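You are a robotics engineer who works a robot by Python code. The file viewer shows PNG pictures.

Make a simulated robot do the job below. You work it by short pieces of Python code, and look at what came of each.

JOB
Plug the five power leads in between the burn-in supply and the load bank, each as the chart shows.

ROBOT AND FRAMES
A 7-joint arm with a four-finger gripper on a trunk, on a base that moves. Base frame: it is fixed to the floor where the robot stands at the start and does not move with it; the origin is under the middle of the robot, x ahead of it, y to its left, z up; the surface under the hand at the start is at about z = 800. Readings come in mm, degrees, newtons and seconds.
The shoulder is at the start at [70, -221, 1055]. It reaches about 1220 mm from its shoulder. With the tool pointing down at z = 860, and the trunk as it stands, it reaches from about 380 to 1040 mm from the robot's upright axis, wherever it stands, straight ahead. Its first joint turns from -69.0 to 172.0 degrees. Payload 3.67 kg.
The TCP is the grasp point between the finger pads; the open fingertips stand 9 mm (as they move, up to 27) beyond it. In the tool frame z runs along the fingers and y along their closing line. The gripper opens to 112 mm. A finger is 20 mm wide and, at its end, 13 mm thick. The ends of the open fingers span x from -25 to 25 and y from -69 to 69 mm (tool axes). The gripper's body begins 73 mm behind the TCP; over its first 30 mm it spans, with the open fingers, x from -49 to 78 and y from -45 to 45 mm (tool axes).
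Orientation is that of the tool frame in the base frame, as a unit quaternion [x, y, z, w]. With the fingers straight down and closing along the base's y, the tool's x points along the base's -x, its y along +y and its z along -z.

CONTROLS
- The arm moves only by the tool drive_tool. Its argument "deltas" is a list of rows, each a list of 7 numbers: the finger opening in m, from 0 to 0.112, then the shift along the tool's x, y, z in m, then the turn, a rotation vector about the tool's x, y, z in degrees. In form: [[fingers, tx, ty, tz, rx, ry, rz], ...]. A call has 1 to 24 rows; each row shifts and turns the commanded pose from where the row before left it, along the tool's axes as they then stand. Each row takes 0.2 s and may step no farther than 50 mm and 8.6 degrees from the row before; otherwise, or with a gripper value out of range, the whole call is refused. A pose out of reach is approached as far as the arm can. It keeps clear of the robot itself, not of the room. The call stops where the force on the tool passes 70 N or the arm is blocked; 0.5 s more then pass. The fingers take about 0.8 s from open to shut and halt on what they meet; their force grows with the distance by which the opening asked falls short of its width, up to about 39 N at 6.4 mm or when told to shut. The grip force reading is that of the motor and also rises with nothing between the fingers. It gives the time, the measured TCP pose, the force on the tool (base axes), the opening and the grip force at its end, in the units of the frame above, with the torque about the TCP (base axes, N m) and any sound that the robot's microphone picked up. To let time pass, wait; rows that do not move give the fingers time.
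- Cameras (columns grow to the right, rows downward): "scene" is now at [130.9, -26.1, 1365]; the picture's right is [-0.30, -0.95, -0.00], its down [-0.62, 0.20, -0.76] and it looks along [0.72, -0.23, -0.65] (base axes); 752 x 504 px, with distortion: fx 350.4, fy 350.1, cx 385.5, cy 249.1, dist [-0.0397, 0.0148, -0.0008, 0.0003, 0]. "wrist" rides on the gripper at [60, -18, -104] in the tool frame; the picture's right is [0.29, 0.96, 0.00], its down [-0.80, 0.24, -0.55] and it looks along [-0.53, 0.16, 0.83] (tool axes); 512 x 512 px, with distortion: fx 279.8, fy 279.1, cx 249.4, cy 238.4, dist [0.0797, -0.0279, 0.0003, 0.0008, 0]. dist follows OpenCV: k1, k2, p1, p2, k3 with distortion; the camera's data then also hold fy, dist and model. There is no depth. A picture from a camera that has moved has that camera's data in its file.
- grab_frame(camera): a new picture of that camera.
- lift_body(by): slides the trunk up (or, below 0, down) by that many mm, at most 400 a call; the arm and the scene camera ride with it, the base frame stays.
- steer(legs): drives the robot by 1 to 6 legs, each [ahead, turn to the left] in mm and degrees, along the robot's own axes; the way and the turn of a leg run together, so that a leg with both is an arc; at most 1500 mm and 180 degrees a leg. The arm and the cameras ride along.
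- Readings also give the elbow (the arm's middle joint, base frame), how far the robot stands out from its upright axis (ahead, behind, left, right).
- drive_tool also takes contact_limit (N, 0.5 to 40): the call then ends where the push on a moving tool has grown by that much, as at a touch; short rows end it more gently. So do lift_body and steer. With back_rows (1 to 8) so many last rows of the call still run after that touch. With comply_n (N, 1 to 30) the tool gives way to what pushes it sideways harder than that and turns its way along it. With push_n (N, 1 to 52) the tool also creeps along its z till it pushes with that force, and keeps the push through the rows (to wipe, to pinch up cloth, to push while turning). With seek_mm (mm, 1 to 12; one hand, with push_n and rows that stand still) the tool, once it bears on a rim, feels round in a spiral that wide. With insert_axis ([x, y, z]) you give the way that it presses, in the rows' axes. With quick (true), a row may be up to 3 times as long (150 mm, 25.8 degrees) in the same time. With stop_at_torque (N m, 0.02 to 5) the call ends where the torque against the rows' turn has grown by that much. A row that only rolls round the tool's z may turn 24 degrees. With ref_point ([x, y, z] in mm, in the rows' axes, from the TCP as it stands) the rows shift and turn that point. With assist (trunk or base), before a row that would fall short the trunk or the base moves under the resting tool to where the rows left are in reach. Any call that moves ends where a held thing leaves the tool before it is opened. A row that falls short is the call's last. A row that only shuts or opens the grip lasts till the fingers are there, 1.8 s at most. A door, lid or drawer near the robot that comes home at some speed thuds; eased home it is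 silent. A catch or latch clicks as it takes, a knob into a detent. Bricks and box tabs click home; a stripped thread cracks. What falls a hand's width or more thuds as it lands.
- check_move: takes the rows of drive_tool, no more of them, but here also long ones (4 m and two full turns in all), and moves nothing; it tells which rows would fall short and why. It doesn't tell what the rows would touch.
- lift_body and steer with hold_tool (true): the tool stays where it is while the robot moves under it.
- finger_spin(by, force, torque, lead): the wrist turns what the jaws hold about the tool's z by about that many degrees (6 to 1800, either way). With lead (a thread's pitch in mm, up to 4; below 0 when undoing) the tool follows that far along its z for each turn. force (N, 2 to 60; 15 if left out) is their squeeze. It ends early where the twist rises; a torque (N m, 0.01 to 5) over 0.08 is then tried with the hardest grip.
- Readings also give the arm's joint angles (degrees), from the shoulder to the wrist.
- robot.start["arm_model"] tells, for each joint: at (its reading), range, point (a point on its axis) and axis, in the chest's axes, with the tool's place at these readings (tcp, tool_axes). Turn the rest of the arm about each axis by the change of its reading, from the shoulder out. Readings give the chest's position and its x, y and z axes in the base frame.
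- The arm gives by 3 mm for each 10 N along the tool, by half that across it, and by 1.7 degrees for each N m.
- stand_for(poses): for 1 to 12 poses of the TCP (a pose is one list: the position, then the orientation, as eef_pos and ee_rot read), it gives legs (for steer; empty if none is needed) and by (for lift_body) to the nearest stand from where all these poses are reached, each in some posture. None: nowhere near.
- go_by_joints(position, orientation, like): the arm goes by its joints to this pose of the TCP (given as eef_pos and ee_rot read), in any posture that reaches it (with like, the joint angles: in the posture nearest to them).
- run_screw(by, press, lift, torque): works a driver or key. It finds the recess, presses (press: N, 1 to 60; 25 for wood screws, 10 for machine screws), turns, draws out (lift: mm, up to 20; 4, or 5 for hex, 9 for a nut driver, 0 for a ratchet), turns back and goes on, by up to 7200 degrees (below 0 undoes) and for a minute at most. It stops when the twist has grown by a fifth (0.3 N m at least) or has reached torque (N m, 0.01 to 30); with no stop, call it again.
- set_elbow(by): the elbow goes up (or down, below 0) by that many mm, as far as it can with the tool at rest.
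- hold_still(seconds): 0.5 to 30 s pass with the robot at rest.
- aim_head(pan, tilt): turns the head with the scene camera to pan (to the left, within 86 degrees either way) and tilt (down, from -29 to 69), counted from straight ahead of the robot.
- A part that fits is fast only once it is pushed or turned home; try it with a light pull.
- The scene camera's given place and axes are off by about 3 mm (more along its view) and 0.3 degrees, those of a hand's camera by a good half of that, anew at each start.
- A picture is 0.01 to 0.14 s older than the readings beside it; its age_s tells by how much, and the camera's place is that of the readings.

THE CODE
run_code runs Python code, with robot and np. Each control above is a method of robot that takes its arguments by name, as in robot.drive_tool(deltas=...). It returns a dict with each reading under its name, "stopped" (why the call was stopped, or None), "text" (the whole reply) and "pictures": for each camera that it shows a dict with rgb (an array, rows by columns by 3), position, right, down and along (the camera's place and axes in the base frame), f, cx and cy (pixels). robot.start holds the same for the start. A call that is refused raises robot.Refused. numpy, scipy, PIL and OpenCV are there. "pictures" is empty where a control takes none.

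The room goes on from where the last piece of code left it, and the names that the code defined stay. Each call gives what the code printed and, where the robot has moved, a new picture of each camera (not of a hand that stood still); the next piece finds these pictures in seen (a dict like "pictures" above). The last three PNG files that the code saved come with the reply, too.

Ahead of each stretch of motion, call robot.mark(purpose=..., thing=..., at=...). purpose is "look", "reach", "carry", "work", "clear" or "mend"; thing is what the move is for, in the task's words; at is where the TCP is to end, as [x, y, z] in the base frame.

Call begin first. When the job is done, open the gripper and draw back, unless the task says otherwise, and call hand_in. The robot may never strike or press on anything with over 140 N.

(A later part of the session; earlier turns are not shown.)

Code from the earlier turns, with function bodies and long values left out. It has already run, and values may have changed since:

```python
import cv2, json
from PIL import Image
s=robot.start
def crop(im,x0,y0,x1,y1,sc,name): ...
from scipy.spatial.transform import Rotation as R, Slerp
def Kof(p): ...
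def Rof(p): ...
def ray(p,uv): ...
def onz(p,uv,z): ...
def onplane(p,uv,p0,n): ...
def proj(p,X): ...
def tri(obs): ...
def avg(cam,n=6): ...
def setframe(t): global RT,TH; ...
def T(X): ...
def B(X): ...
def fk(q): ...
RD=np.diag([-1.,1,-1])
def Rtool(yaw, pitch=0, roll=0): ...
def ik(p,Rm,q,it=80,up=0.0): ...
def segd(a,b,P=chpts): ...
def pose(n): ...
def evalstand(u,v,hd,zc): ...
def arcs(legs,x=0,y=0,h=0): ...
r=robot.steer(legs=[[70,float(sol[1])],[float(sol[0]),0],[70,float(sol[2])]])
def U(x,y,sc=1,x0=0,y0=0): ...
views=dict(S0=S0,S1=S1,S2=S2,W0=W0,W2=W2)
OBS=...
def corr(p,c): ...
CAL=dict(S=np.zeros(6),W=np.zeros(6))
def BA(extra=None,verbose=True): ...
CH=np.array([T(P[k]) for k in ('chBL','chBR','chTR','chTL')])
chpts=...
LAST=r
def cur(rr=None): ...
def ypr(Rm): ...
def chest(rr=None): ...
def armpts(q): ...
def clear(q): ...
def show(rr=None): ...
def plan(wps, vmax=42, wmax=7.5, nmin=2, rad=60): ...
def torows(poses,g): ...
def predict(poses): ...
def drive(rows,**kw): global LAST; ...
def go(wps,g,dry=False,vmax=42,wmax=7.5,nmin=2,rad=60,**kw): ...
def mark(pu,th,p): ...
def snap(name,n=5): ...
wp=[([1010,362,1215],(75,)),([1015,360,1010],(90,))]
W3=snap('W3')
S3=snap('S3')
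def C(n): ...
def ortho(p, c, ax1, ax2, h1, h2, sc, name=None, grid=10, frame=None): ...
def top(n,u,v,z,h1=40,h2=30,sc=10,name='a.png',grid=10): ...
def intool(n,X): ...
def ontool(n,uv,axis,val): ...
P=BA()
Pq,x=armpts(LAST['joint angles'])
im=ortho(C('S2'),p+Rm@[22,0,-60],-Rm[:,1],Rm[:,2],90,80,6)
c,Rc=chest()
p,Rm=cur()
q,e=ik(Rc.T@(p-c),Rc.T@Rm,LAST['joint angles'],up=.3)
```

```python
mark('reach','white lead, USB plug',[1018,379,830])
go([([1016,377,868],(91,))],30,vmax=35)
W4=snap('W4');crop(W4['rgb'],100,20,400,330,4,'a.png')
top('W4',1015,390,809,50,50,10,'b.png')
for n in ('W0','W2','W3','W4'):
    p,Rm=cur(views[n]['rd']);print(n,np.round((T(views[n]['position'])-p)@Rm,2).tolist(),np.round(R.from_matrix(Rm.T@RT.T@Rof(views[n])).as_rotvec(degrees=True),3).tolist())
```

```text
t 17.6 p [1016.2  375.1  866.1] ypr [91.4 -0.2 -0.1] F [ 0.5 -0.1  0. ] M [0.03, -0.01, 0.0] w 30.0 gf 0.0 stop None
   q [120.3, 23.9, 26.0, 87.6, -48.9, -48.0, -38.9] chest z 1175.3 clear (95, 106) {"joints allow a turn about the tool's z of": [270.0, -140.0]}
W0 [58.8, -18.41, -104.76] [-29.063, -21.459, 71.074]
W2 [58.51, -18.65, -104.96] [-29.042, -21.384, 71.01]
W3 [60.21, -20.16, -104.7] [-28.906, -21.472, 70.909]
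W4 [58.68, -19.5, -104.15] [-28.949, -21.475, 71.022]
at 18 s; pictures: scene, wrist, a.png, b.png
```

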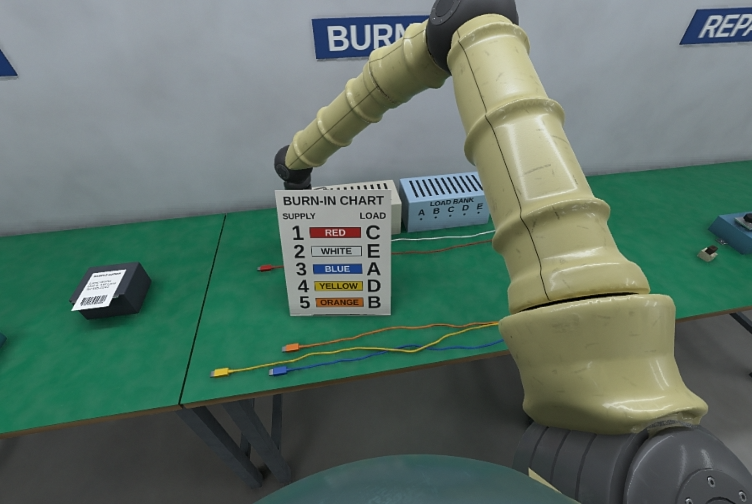

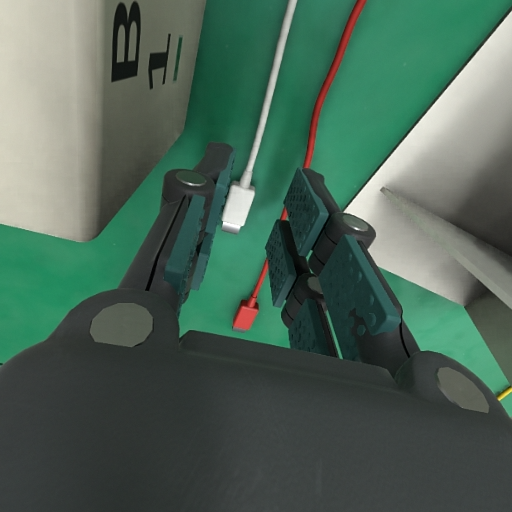

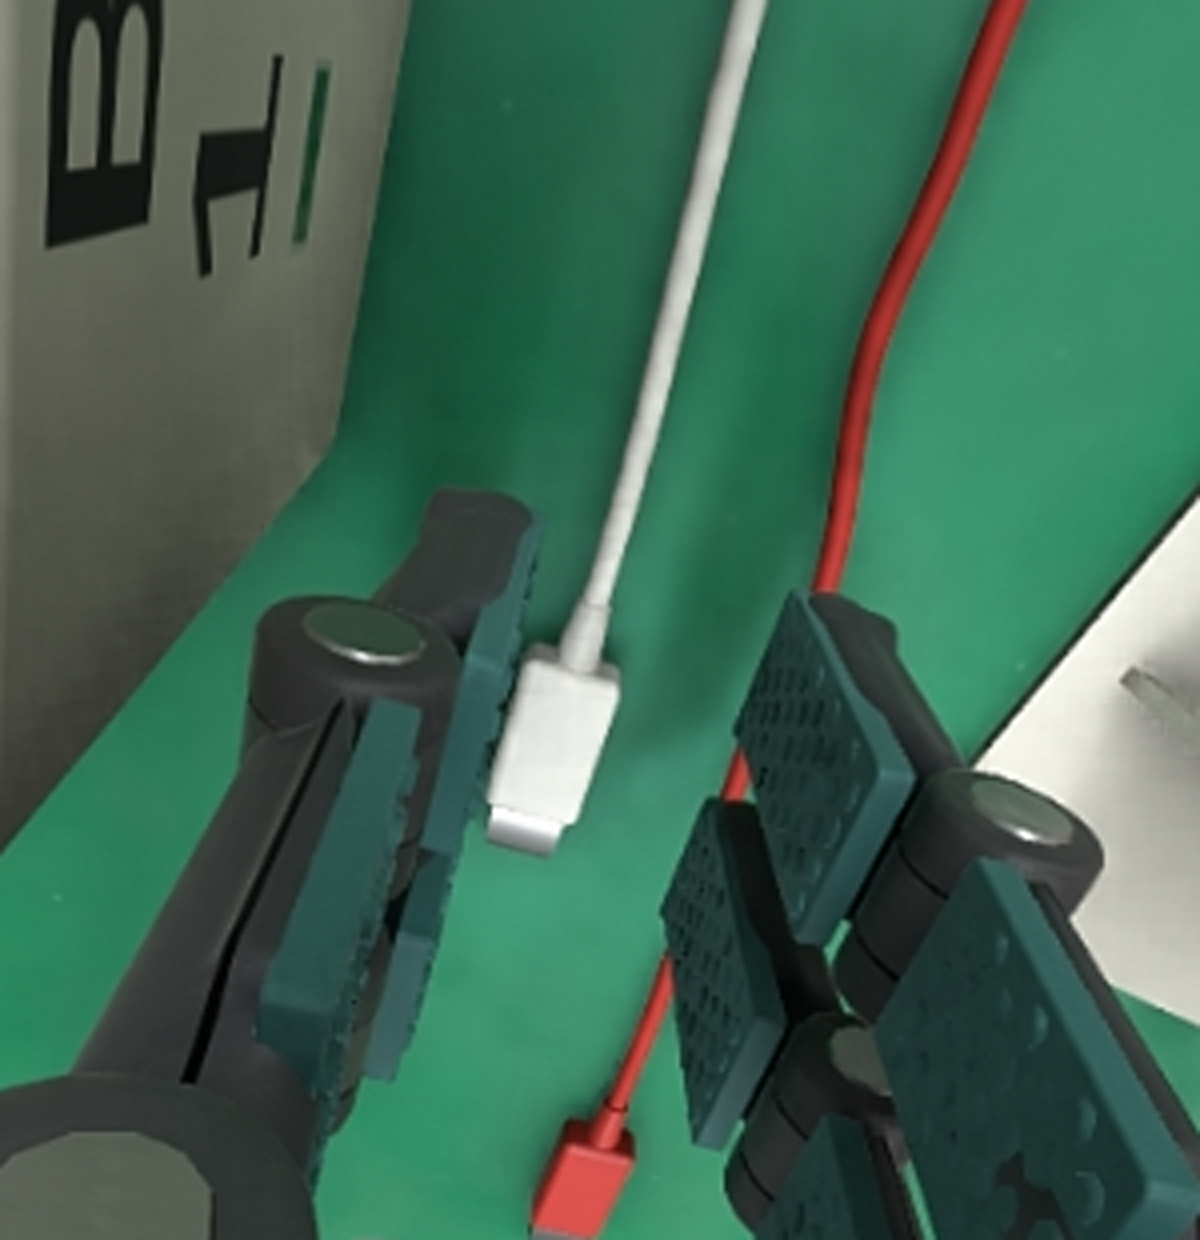

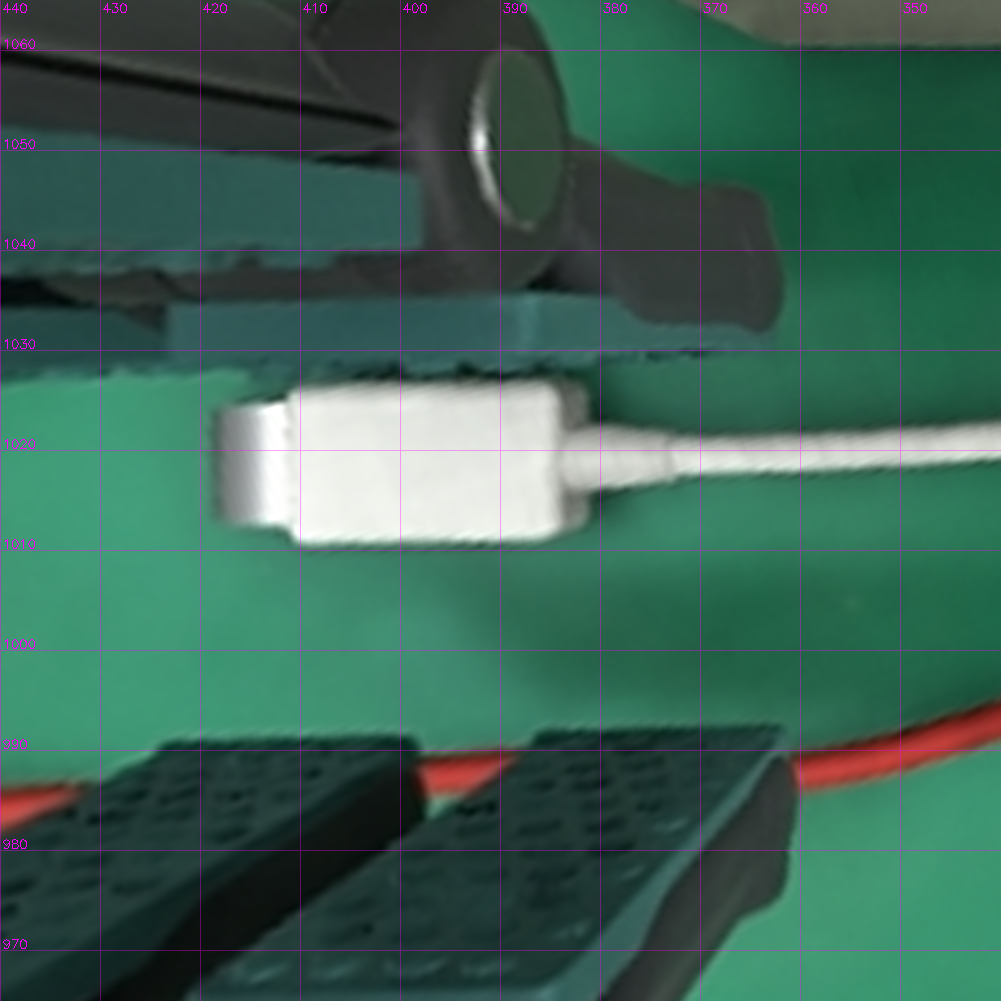

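```python
print(LAST['pictures'].keys())
def tiles(items,half=16,sc=12,name='a.png',cols=4,gamma=0.6):
    ts=[]
    for n,(x,y) in items:
        im=views[n]['rgb'];M=np.array([[1/sc,0,x-half],[0,1/sc,y-half]])
        t=cv2.warpAffine(im,M,(2*half*sc,2*half*sc),flags=cv2.INTER_CUBIC|cv2.WARP_INVERSE_MAP);t=(255*(t/255.)**gamma).astype(np.uint8)
        c=half*sc;cv2.drawMarker(t,(c,c),(255,0,255),0,12,1);cv2.putText(t,'%s %.1f %.1f'%(n,x,y),(3,14),0,.5,(255,0,255),1);ts.append(t)
    while len(ts)%cols: ts.append(0*ts[0])
    Image.fromarray(np.vstack([np.hstack(ts[i:i+cols]) for i in range(0,len(ts),cols)])).save(name)
it=[('W2',U(*uv,3)) for uv in [(1175,620),(1103,720),(1072,772),(1018,850),(390,390),(388,530),(380,597),(378,700)]]+[('W4',U(*uv,3)) for uv in [(365,972),(1385,1170),(572,535),(1065,668)]]
tiles(it[:8]);tiles(it[8:],half=40,sc=6,name='b.png',cols=2)
```

```text
dict_keys([])
at 18 s; pictures: a.png, b.png
```

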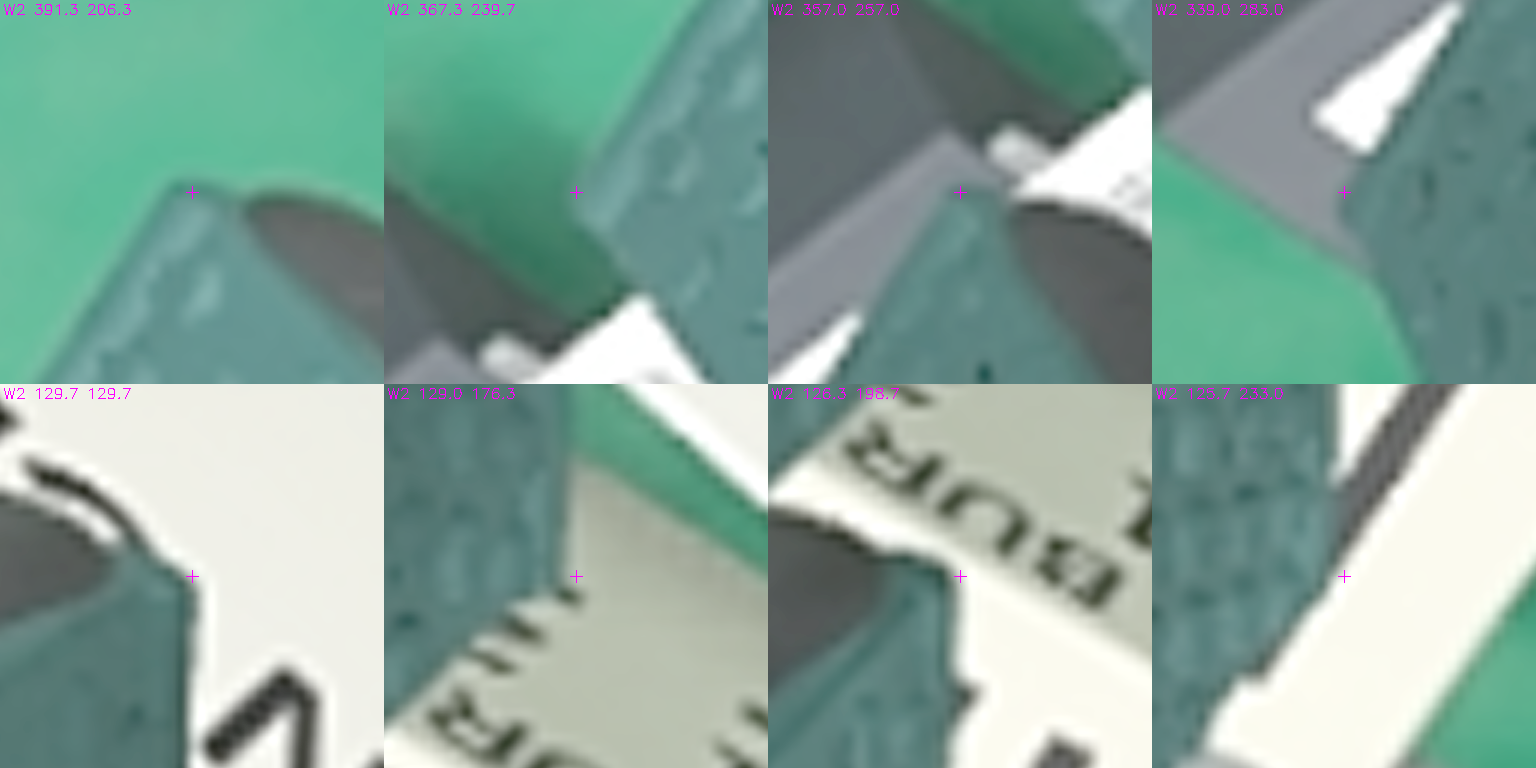

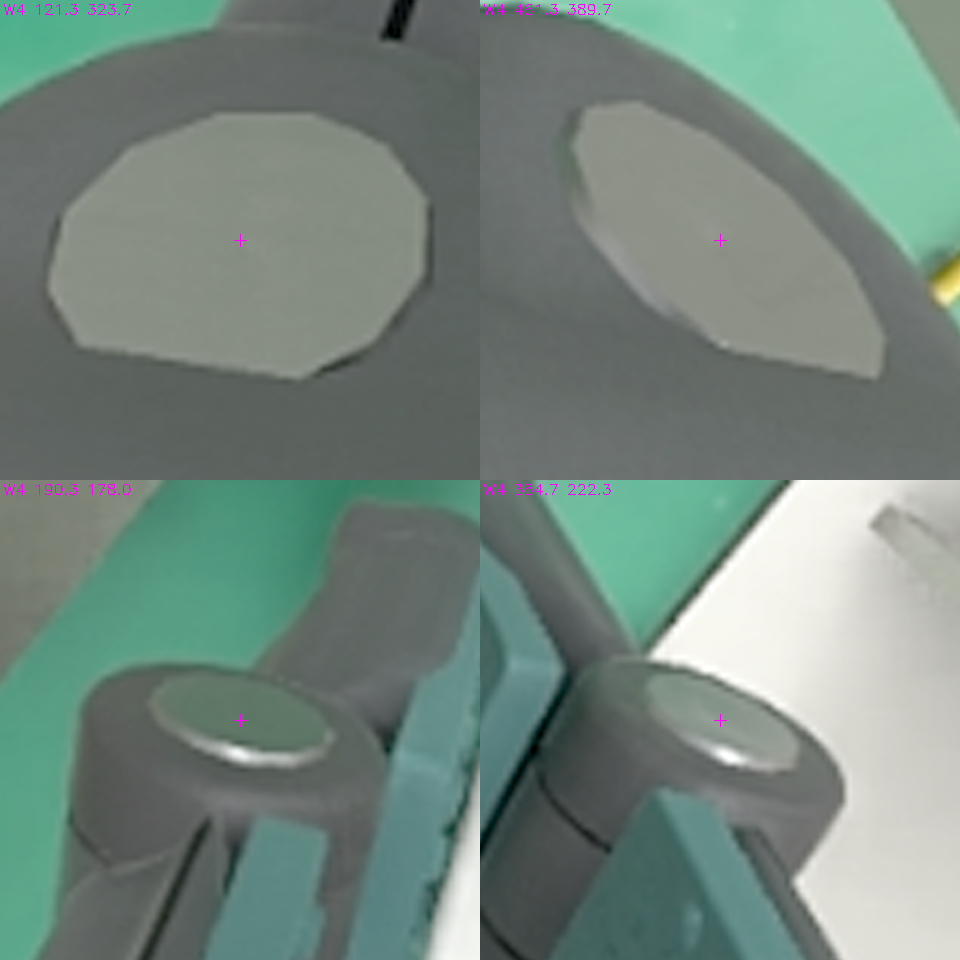

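```python
M0=np.array([59.6,-18.4,-104.4]);RM0=R.from_rotvec([-28.99,-21.45,71.0],degrees=True).as_matrix()
def toolof(p):
    u_,_,vt=np.linalg.svd(Rof(p));Rt=RT.T@(u_@vt)@RM0.T;return T(p['position'])-Rt@M0,Rt
def eef(rr): return T(rr['eef_pos']),RT.T@R.from_quat(rr['ee_rot']).as_matrix()
def cur(rr=None): return toolof(robot.grab_frame(camera='wrist')['pictures']['wrist'])
def intool(n,X): p,Rm=toolof(views[n]);return (T(X)-p)@Rm
def ontool(n,uv,axis,val):
    p,Rm=toolof(views[n]);e=np.eye(3)[axis];return intool(n,onplane(C(n),uv,B(p+Rm@e*val),B(Rm@e)))
for n in ('W0','W2','W3','W4'):
    rd=views[n]['rd'];c,Rc=chest(rd);x,Rf,_,_=fk(rd['joint angles'])
    with np.printoptions(precision=2): print(n,toolof(views[n])[0],ypr(toolof(views[n])[1]),'eef',eef(rd)[0],ypr(eef(rd)[1]),'fk',Rc@x+c,ypr(Rc@Rf))
PAIRS=[((389.7,205.2),(130.0,130.3)),((366.8,241.0),(127.8,176.3)),((356.0,256.5),(126.0,198.2)),((338.2,284.3),(124.7,233.0)),((461.5,389.0),(121.5,323.3)),((354.7,222.0),(190.5,177.6))]
def symm(c):
    p=corr(W4,c);pt,Rt=toolof(W4);o=(T(p['position'])-pt)@Rt;out=[];err=[]
    for a,b in PAIRS:
        da=T(ray(p,a)[1])@Rt;db=T(ray(p,b)[1])@Rt*[1,-1,1];ob=o*[1,-1,1]
        t=np.linalg.lstsq(np.c_[da,-db],ob-o,rcond=None)[0];Xa=o+da*t[0];Xb=ob+db*t[1];out.append((Xa+Xb)/2);n=np.cross(da,db);err.append((Xa-Xb)@n/np.linalg.norm(n))
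    return np.array(out),np.array(err),o
def extra(c,P):
    X,e,o=symm(c['W'])
    return np.r_[e/.4,X[:4,0].mean()/.8,(X[:4,1].mean()-56)/1.5,(X[:4,2].mean()-8)/1.5,(X[4:,0].mean()-25.3)/1.0]
OBS['wUa']=dict(W3=U(744,438,3),W4=U(618,683,4,100,20))
OBS['wUb']=dict(W3=U(716,529,3),W4=U(548,857,4,100,20))
OBS['s1']['W4']=U(311,154,4,100,20)
OBS['supBL']['W4']=U(335,443,4,100,20)
OBS['rib']=dict(W3=U(966,433,3),W4=U(1124,674,4,100,20))
OBS['rUa']=dict(W3=U(758,691,3),W4=U(634,1158,4,100,20))
OBS['rUc']=dict(W3=U(725,685,3),W4=U(563,1142,4,100,20))
OBS['seamB'].pop('W3')
P=BA();print(symm(CAL['W']))
P=BA(extra);print(symm(CAL['W']))
```

```text
W0 [ 629.93   98.45 1194.42] [22.38 -0.04 -0.05] eef [ 629.13   98.07 1194.  ] [22.45  0.   -0.11] fk [ 629.78   99.01 1194.25] [22.41 -0.07  0.02]
W2 [ 776.81  386.29 1313.47] [21.54  0.02 -0.04] eef [ 775.79  385.99 1312.9 ] [21.53 -0.   -0.11] fk [ 775.6   386.91 1313.56] [21.63 -0.    0.  ]
W3 [1016.48  361.41 1011.25] [89.84 -0.05 -0.  ] eef [1014.62  362.08 1011.  ] [89.77 -0.06  0.1 ] fk [1014.93  361.88 1010.88] [89.91 -0.07  0.04]
W4 [1017.36  376.01  865.84] [91.39 -0.18 -0.17] eef [1016.19  375.06  866.1 ] [91.42 -0.19 -0.13] fk [1015.92  376.03  866.72] [91.42 -0.2  -0.1 ]
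rms 1.1813475938070899 {'S': array([ 3.34,  0.16, -2.92, -0.48,  0.13,  0.06]), 'W': array([-0.67, -1.68, -4.88, -0.12,  0.07, -0.11])} [2.04 2.07 2.3  0.15 0.11 0.07 0.88 1.94 2.89 0.11 0.08 0.09]
chTL [ 912.9  411.6 1089.3]
chTR [ 873.7  176.9 1087.8]
chBL [810.7 430.3 805.7]
chBR [770.4 195.6 806.2]
seamF [635.3 646.7 797.9]
seamB [1262.1  647.5  802.1]
seamBR [1260.9 -452.7  804.3]
oU [718.4 423.6 810.4]
yU [684.4 569.5 810.2]
bU [667.3 449.1 810.1]
rU [982.6 498.2 805.9]
yB [ 690.2 -134.4  809.1]
oB [ 717.8 -268.1  807. ]
bB [ 662.9 -238.2  811. ]
rB [ 981.4 -191.2  809.8]
wB [1031.6 -313.2  810. ]
A [1060.2   47.1  852.1]
E [1058.8 -131.6  853.2]
supBR [1065.9  108.2  803.8]
s5 [1063.2  146.6  851.6]
supBL [1063.1  362.5  802.4]
supTL [1066.2  365.7  909.3]
s1 [1063.4  325.2  846.7]
wUa [1013.7  380.5  812.7]
wUb [1013.9  417.8  807.9]
rib [935.2 358.3 802.4]
rUa [976.4 480.6 812.7]
rUc [990.9 483.6 809.9]
(array([[ 25.9,  55.4,   4.2],
       [  7.1,  55. ,   3.2],
       [ -3.4,  55.5,   4.1],
       [-21.6,  54.7,   3. ],
       [ 27.2,  28. , -80.8],
       [ 27.1,  28. , -25.2]]), array([ 0.7, -0.2,  0.3, -0.4,  0.1,  0.3]), array([  63.3,  -20.2, -107.5]))
rms 1.1625427122253538 {'S': array([ 2.89,  0.38, -1.99, -0.51,  0.15,  0.06]), 'W': array([-1.36, -2.29, -3.55, -0.15,  0.1 , -0.08])} [1.9  1.87 1.5  0.14 0.11 0.06 0.28 0.9  2.02 0.08 0.07 0.07]
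chTL [ 913.4  411.5 1088.2]
chTR [ 874.1  177.1 1086.7]
chBL [811.4 430.5 804.3]
chBR [771.  195.7 804.8]
seamF [635.9 647.  796.4]
seamB [1263.2  647.6  800.4]
seamBR [1260.7 -452.7  803.4]
oU [719.  423.8 809.1]
yU [685.1 569.7 809. ]
bU [667.9 449.3 808.9]
rU [983.  498.4 805. ]
yB [ 690.7 -134.3  807.9]
oB [ 717.8 -267.8  806.3]
bB [ 662.9 -237.9  810.3]
rB [ 981.4 -191.1  808.9]
wB [1031.5 -313.   809.1]
A [1060.3   47.1  851.1]
E [1058.8 -131.5  852.3]
supBR [1066.5  108.2  802.5]
s5 [1063.6  146.8  850.4]
supBL [1063.4  362.7  801.8]
supTL [1066.4  365.9  908.9]
s1 [1063.7  325.6  846.3]
wUa [1014.1  381.2  810.9]
wUb [1014.4  418.4  806.3]
rib [935.4 359.  800.7]
rUa [976.8 481.3 811.3]
rUc [991.3 484.3 808.5]
(array([[ 24.6,  56.7,   8.3],
       [  5.3,  56.4,   7.3],
       [ -5.5,  56.8,   8.2],
       [-24.2,  56.1,   7.1],
       [ 25.8,  28.8, -78.6],
       [ 25.7,  28.7, -21.7]]), array([ 0.7, -0.2,  0.3, -0.5,  0. ,  0.3]), array([  62.9,  -20.8, -106.1]))
at 18 s; pictures: none, as the robot has not moved
```

```python
top('W4',1015,390,809.5,50,50,10,'b.png')
```

```text
at 18 s; pictures: b.png
```

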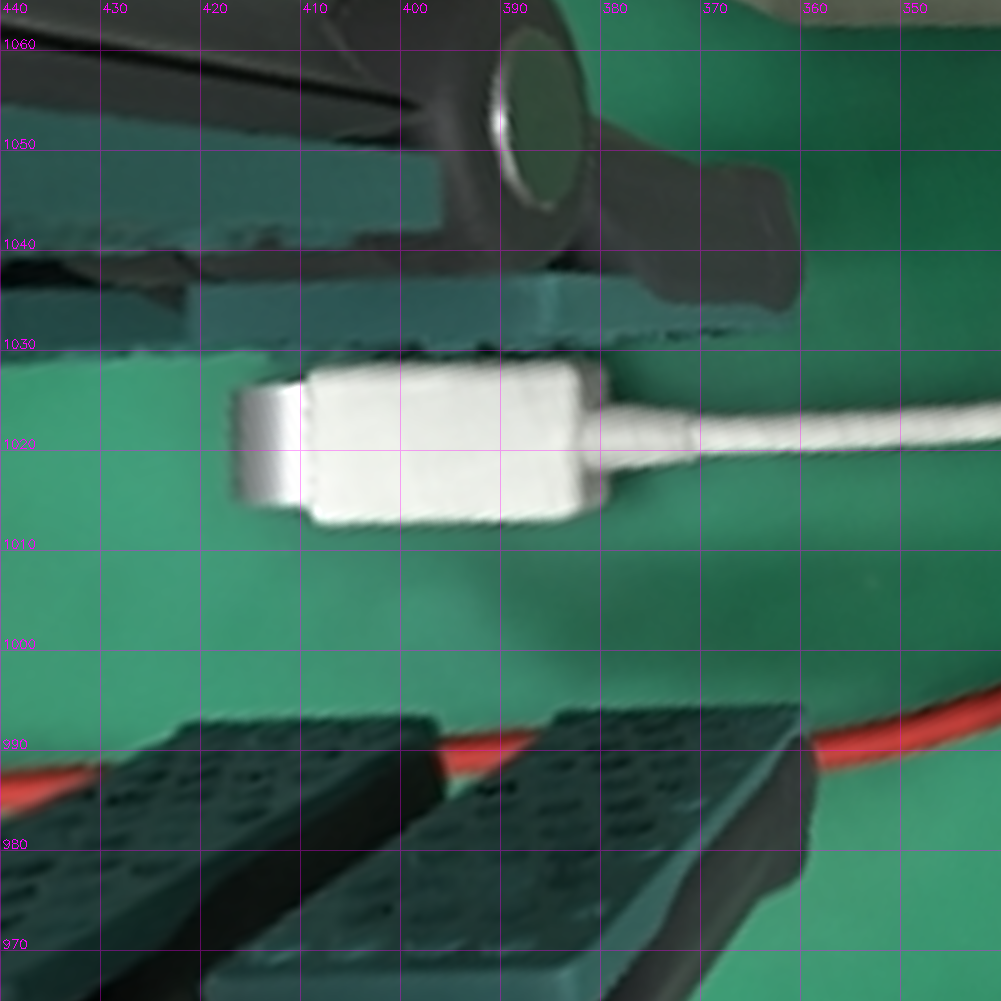

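```python
mark('reach','white lead, USB plug',[1019.7,378,829])
ps=plan([([1019.7,378,840],(91,)),([1019.7,378,833],(91,))],vmax=6,rad=8)+[(np.array([1019.7,378,z]),Rtool(91)) for z in np.arange(832,824.5,-1.)]
drive(torows(ps,26),contact_limit=4)
W5=snap('W5');crop(W5['rgb'],100,60,400,340,4,'a.png')
top('W5',1015,390,809.5,50,50,10,'b.png')
```

```text
t 21.2 p [1018.   377.5  827.1] ypr [90.9  0.2 -0.1] F [0.  0.4 1.7] M [0.06, -0.02, 0.01] w 25.7 gf 0.1 stop None
   q [116.8, 23.1, 26.2, 86.0, -50.1, -46.4, -37.8] chest z 1174.7 clear (80, 113) {"joints allow a turn about the tool's z of": [270.0, -140.0]}
at 21 s; pictures: scene, wrist, a.png, b.png
```

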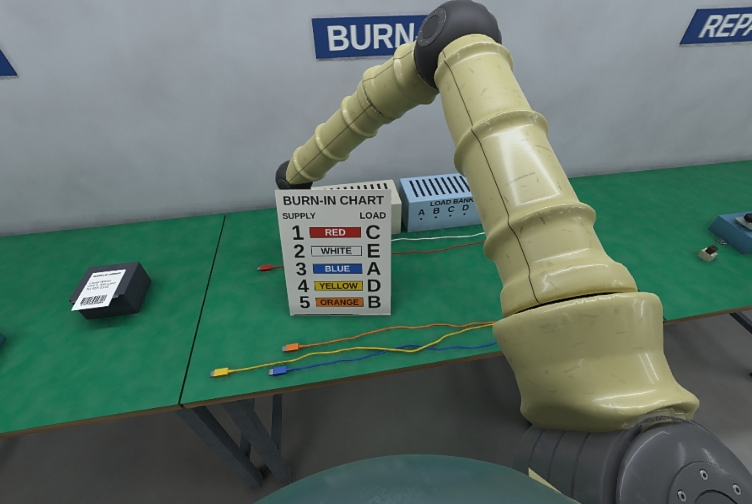

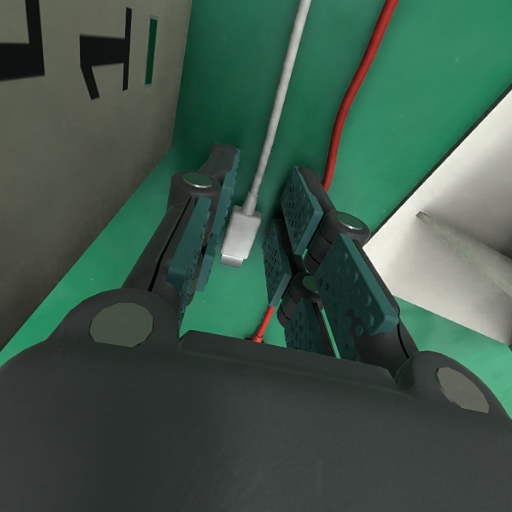

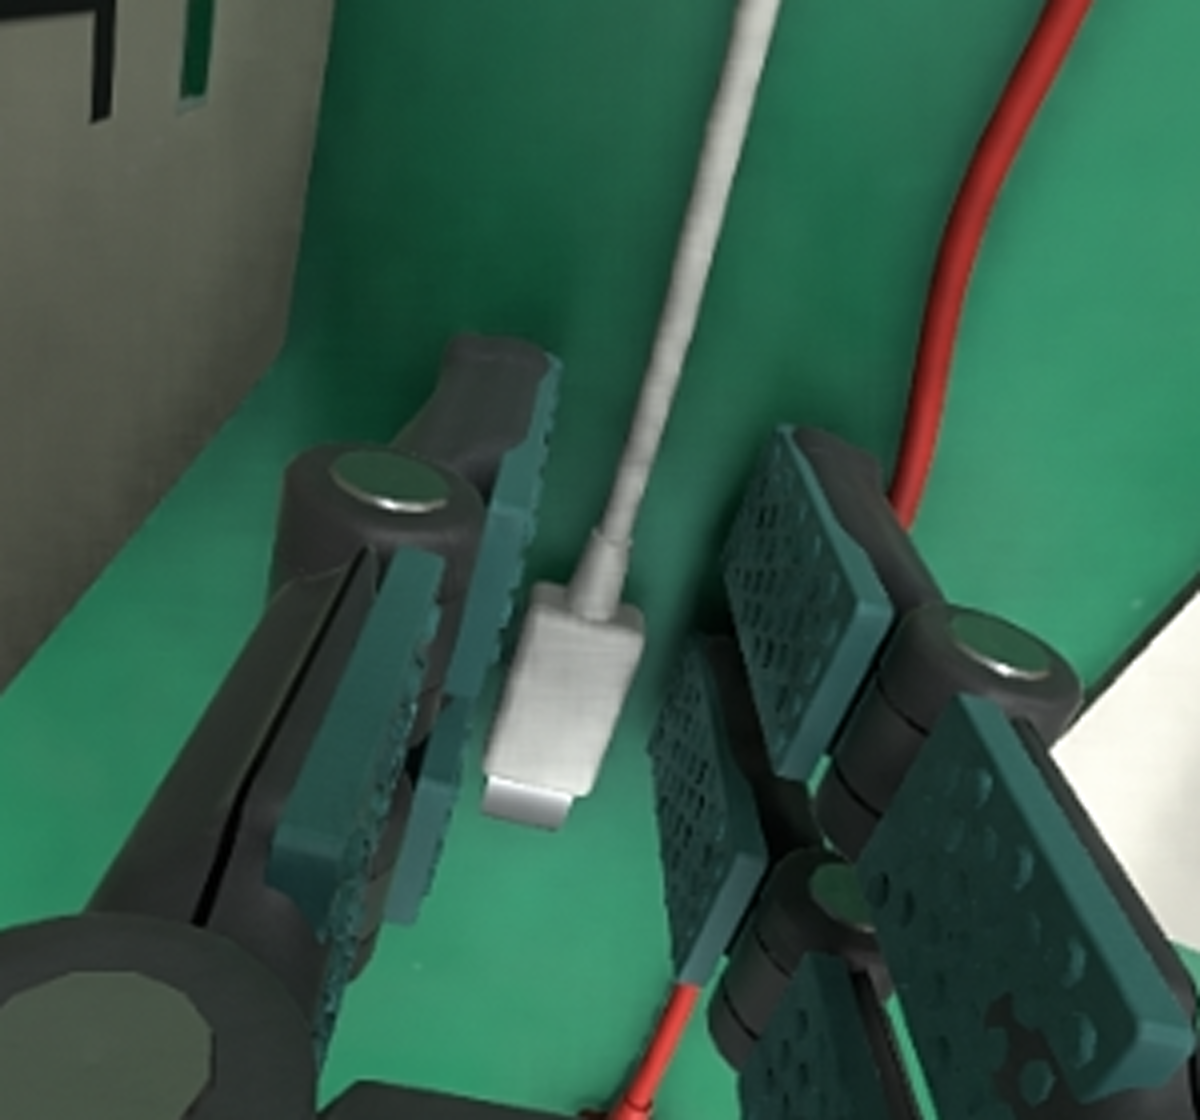

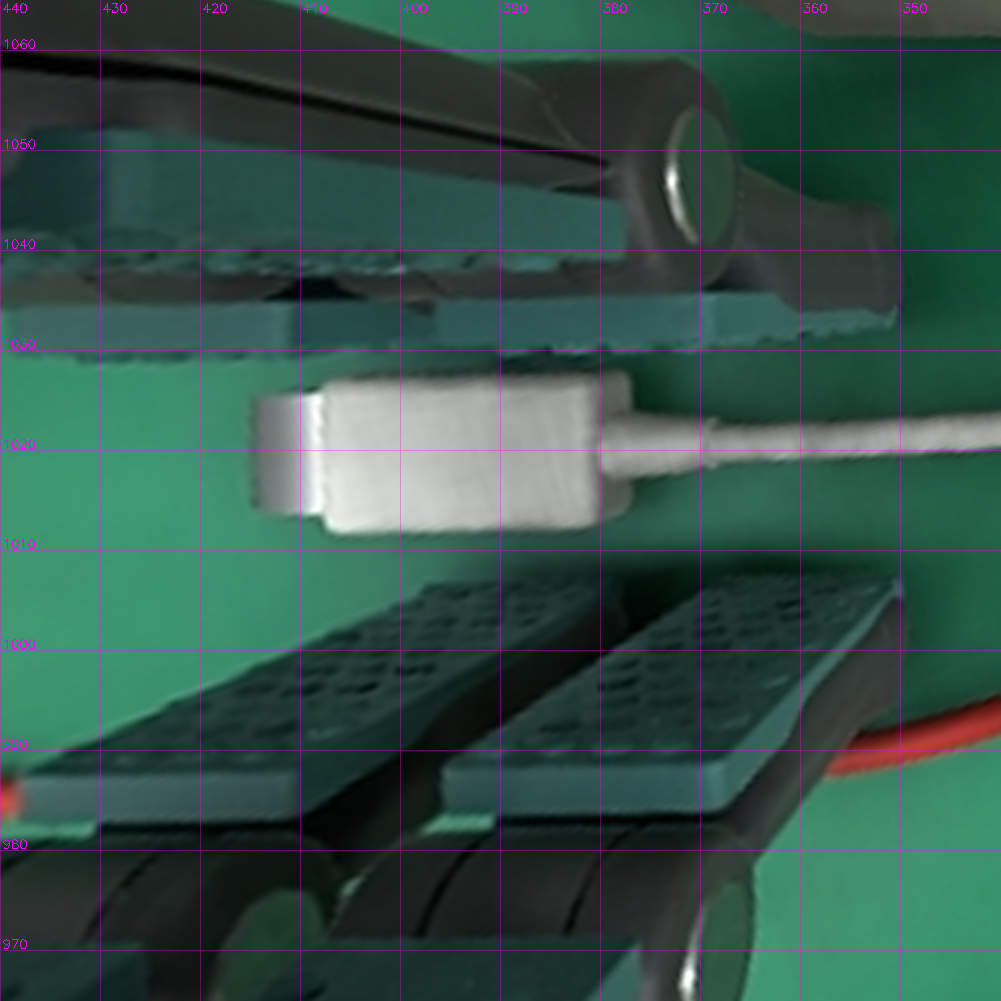

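```python
def poses3(n):
    rd=views[n]['rd'];c,Rc=chest(rd);x,Rf,_,_=fk(rd['joint angles'])
    with np.printoptions(precision=2): print(n,'cam',toolof(views[n])[0],ypr(toolof(views[n])[1]),'eef',eef(rd)[0],ypr(eef(rd)[1]),'fk',Rc@x+c,ypr(Rc@Rf),'chest',c)
poses3('W5')
Z=[0,0,0,0,0,0]
drive([[0.0]+Z]*2);print(LAST['text'])
W6=snap('W6');poses3('W6')
def ttop(n,z=19,name='b.png',x0=-20,h1=40,h2=25,sc=14):
    # view in the tool's own x/y plane at depth z ; plug tip to the left
    p,Rm=toolof(views[n]);im=ortho(C(n),p+Rm@[x0,0,z],Rm[:,0],Rm[:,1],h1,h2,sc);im=(255*(im/255.)**.8).astype(np.uint8);o=im.copy()
    for x in range(-80,60,10): cv2.line(o,(int((x-x0+h1)*sc),0),(int((x-x0+h1)*sc),2000),(255,0,255),1);cv2.putText(im,str(x),(int((x-x0+h1)*sc),12),0,.45,(255,0,255),1)
    for y in range(-40,50,10): cv2.line(o,(0,int((y+h2)*sc)),(3000,int((y+h2)*sc)),(255,0,255),1);cv2.putText(im,str(y),(0,int((y+h2)*sc)),0,.45,(255,0,255),1)
    Image.fromarray(cv2.addWeighted(o,.3,im,.7,0)).save(name)
ttop('W6')
```

```text
W5 cam [1018.05  377.51  827.11] [90.87  0.16 -0.09] eef [1018.34  380.06  827.3 ] [90.85  0.16 -0.03] fk [1017.26  380.38  827.48] [91.03  0.19  0.04] chest [ 145.34  298.74 1174.7 ]
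t 22.2 p [1018.5  377.1  827.8] ypr [90.9 -0.1 -0.1] F [ 0.6 -0.2  1.5] M [-0.02, -0.02, 0.01] w 16.2 gf 38.6 stop None
   q [116.9, 23.3, 26.2, 86.1, -50.1, -46.1, -37.8] chest z 1174.7 clear (81, 114) {'mean force': [0.33, 0.3, 1.27], "joints allow a turn about the tool's z of": [270.0, -140.0]}
time: 22.2
eef_pos: [1085.9, -37.9, 827.0]
ee_rot: [-0.562, 0.827, 0.001, 0.001]
contact_force: [0.5, -0.4, 1.5]
mean force: [0.33, 0.3, 1.27]
ft_torque: [-0.03, -0.01, 0.01]
grip_width: 16.2
gripper_force: 38.6
joint angles: [116.9, 23.3, 26.2, 86.1, -50.1, -46.1, -37.8]
elbow: [764.8, -197.4, 1363.9]
joints allow a turn about the tool's z of: [270.0, -140.0]
trunk travel left (down, up): [-623.0, 217.0]
robot x, y, heading: [249.9, 220.6, -0.7]
stands out: [910.0, 280.0, 300.0, 505.0]
chest position: [248.8, 220.5, 1174.7]
chest axes: [[0.9999, -0.0149, -0.0002], [0.0149, 0.9999, 0.0004], [0.0002, -0.0004, 1.0]]
head pan, tilt: [-31.9, 42.1]
W6 cam [1018.54  377.1   827.76] [90.94 -0.09 -0.09] eef [1018.08  379.63  827.  ] [90.85 -0.16  0.03] fk [1018.4   379.88  828.08] [90.91 -0.14 -0.1 ] chest [ 145.75  298.8  1174.7 ]
at 22 s; pictures: scene, wrist, b.png
```

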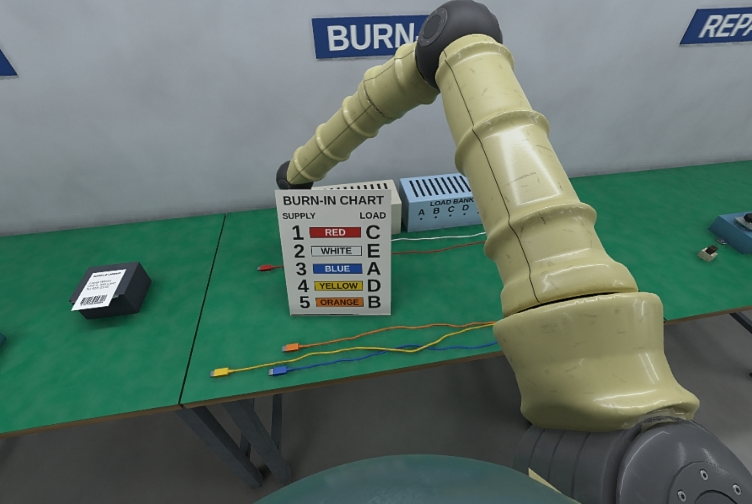

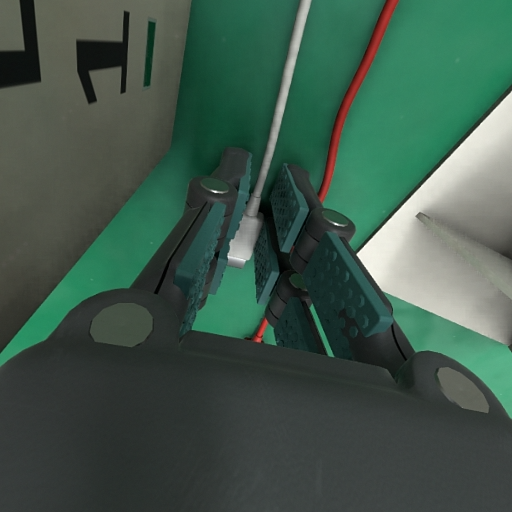

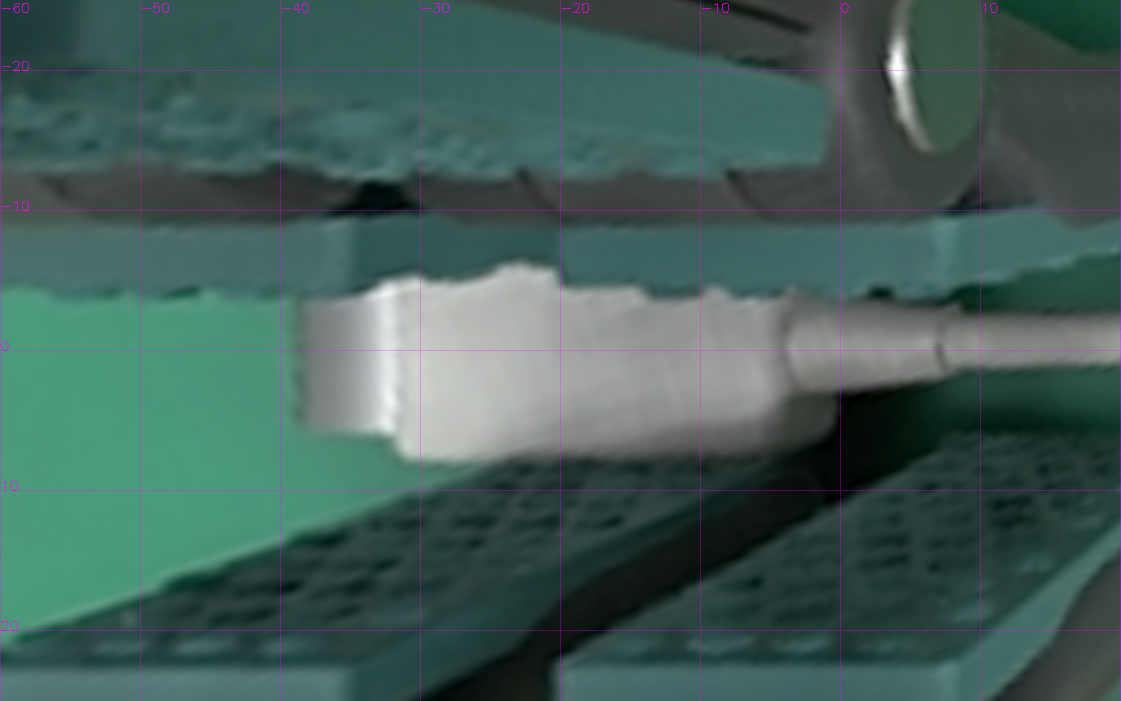

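```python
def fuse(rd,p):
    c,Rc=chest(rd);x,Rf,_,_=fk(rd['joint angles']);pe,Re=eef(rd)
    u_,_,vt=np.linalg.svd(Rof(p));Rt=RT.T@(u_@vt)@RM0.T;pc=T(p['position'])-Rt@M0
    return .58*pe+.3*(Rc@x+c)+.12*pc,R.from_matrix([Re,Rc@Rf,Rt]).mean().as_matrix()
def refit(p):
    if p.get('refit'):return
    pt,Rt=fuse(p['rd'],p);p['raw']={k:p[k] for k in('position','right','down','along')}
    p['position']=B(pt+Rt@M0);p['right'],p['down'],p['along']=(RT@Rt@RM0).T;p['refit']=True
for n in views:
    if n[0]=='W':refit(views[n])
def cur(rr=None): return fuse(LAST,robot.grab_frame(camera='wrist')['pictures']['wrist'])
def snap(name,n=5):
    p=avg('wrist' if name[0]=='W' else 'scene',n);p['rd']={k:v for k,v in LAST.items() if k!='pictures'};views[name]=p
    if name[0]=='W':refit(p)
    return p
wp=[([1012,374,866],(88,)),([1000,310,872],(25,)),([1003,280.5,869],(0,))]
go(wp,0,dry=True,vmax=25,rad=25)
mark('carry','white lead, USB plug to supply 2',[1032,280.5,869])
go(wp,0,vmax=25,rad=25)
W7=snap('W7');poses3('W7');crop(W7['rgb'],100,60,400,340,4,'a.png');ttop('W7')
```

```text
pred q [128.6  17.8   5.5  94.4 -26.4 -36.6  32.7] min clear fore,hand,cam [ 83 102  85] rows 15
every row is in reach
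t 25.7 p [1003.6  280.1  869.4] ypr [ 0.2  0.1 -0.1] F [-0.4  0.4  0.7] M [0.03, -0.02, 0.01] w 16.2 gf 39.3 stop None
   q [128.6, 17.5, 5.3, 94.1, -25.8, -36.9, 32.0] chest z 1174.9 clear (99, 111) {"joints allow a turn about the tool's z of": [200.0, -230.0]}
W7 cam [1003.63  280.08  869.42] [ 0.23  0.12 -0.15] eef [1002.94  280.11  869.3 ] [ 0.19  0.09 -0.13] fk [1004.34  280.42  869.77] [ 0.25  0.12 -0.14] chest [ 145.92  298.65 1174.9 ]
at 26 s; pictures: scene, wrist, a.png, b.png
```

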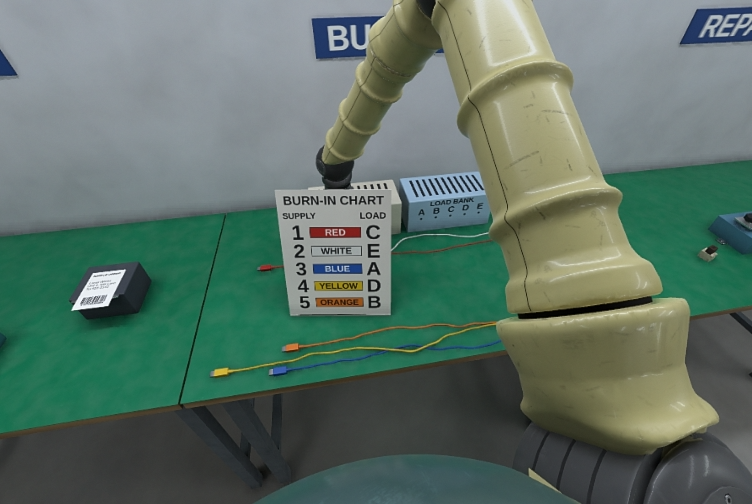

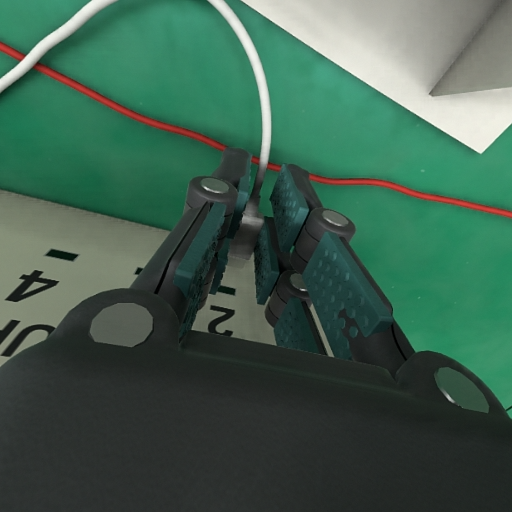

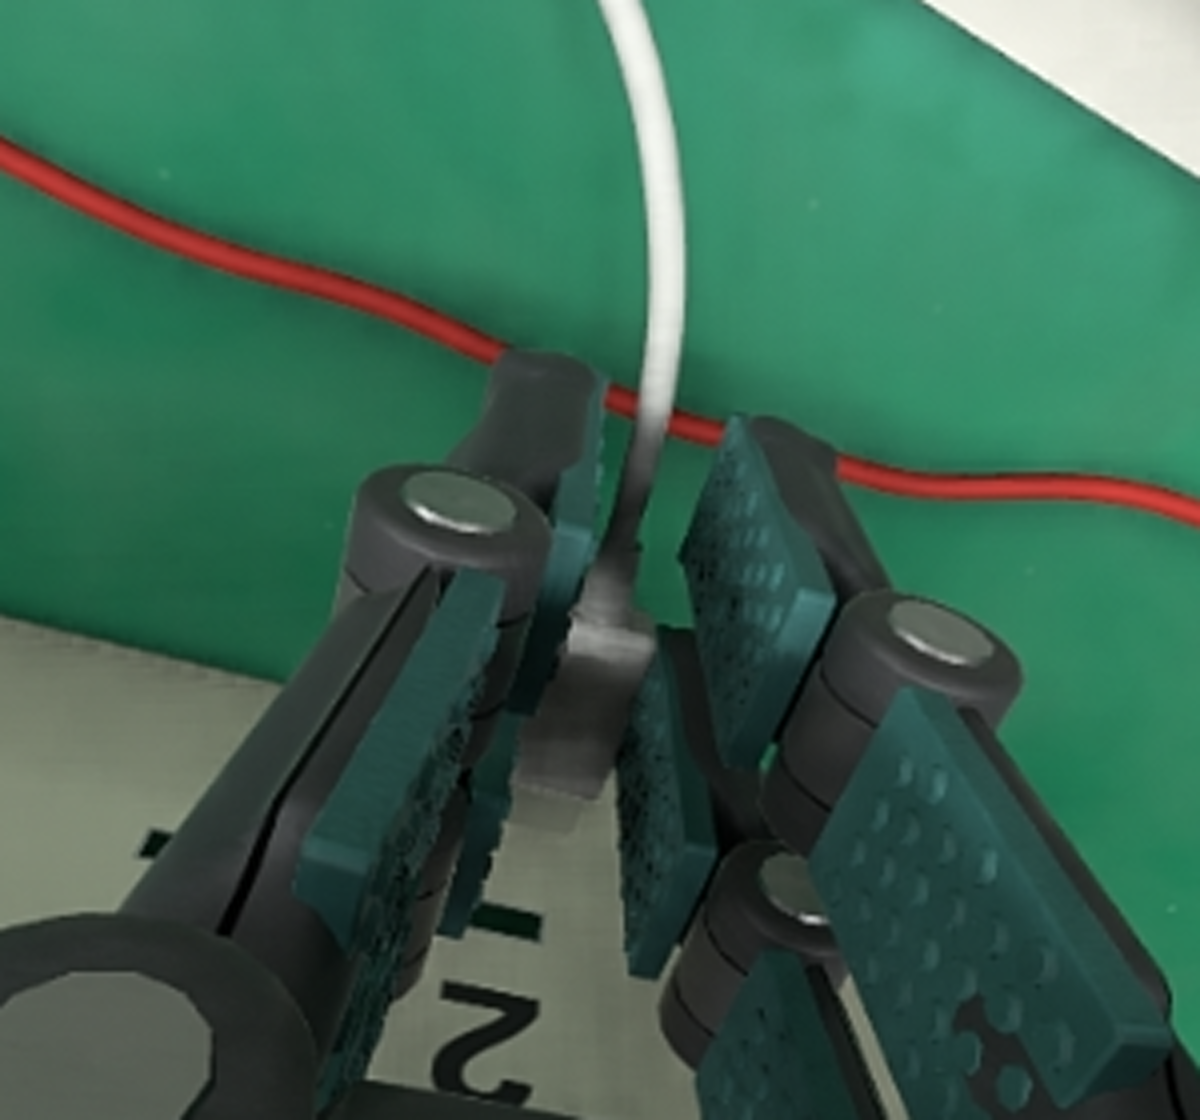

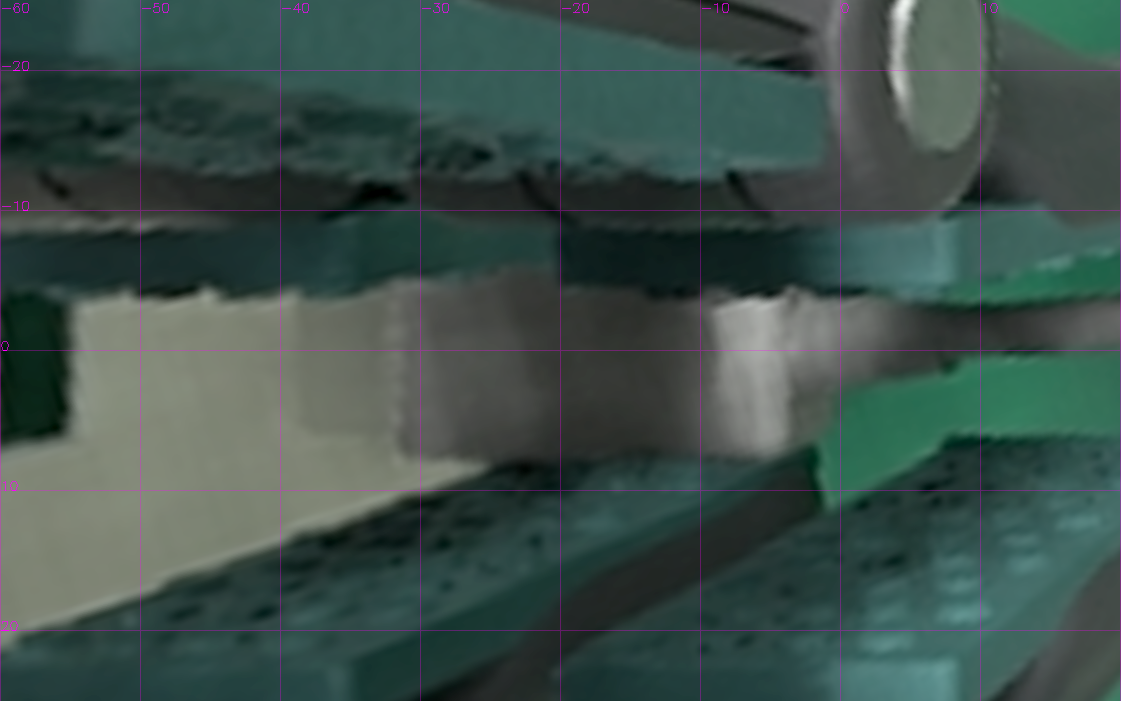

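```python
def face(n,v,uF=1063.5,z=850,h1=70,h2=50,sc=10,name='a.png'): return ortho(C(n),[uF,v,z],[0,-1,0],[0,0,-1],h1,h2,sc,name)
tiles([('W3',U(966,433,3)),('W4',U(1124,674,4,100,20)),('W5',(417,214)),('W7',(430,95)),('W3',U(868,540,3)),('W7',(481,153)),('W5',U(283,352,4,100,60)),('W4',U(335,443,4,100,20))],name='c.png',gamma=1)
face('W7',240)
im1=face('W5',335,h1=40,name='b.png');a=np.array(Image.open('b.png'));face('W4',335,h1=40,name='b.png');b=np.array(Image.open('b.png'));Image.fromarray(np.hstack([a,b])).save('b.png')
```

```text
at 26 s; pictures: c.png, a.png, b.png
```

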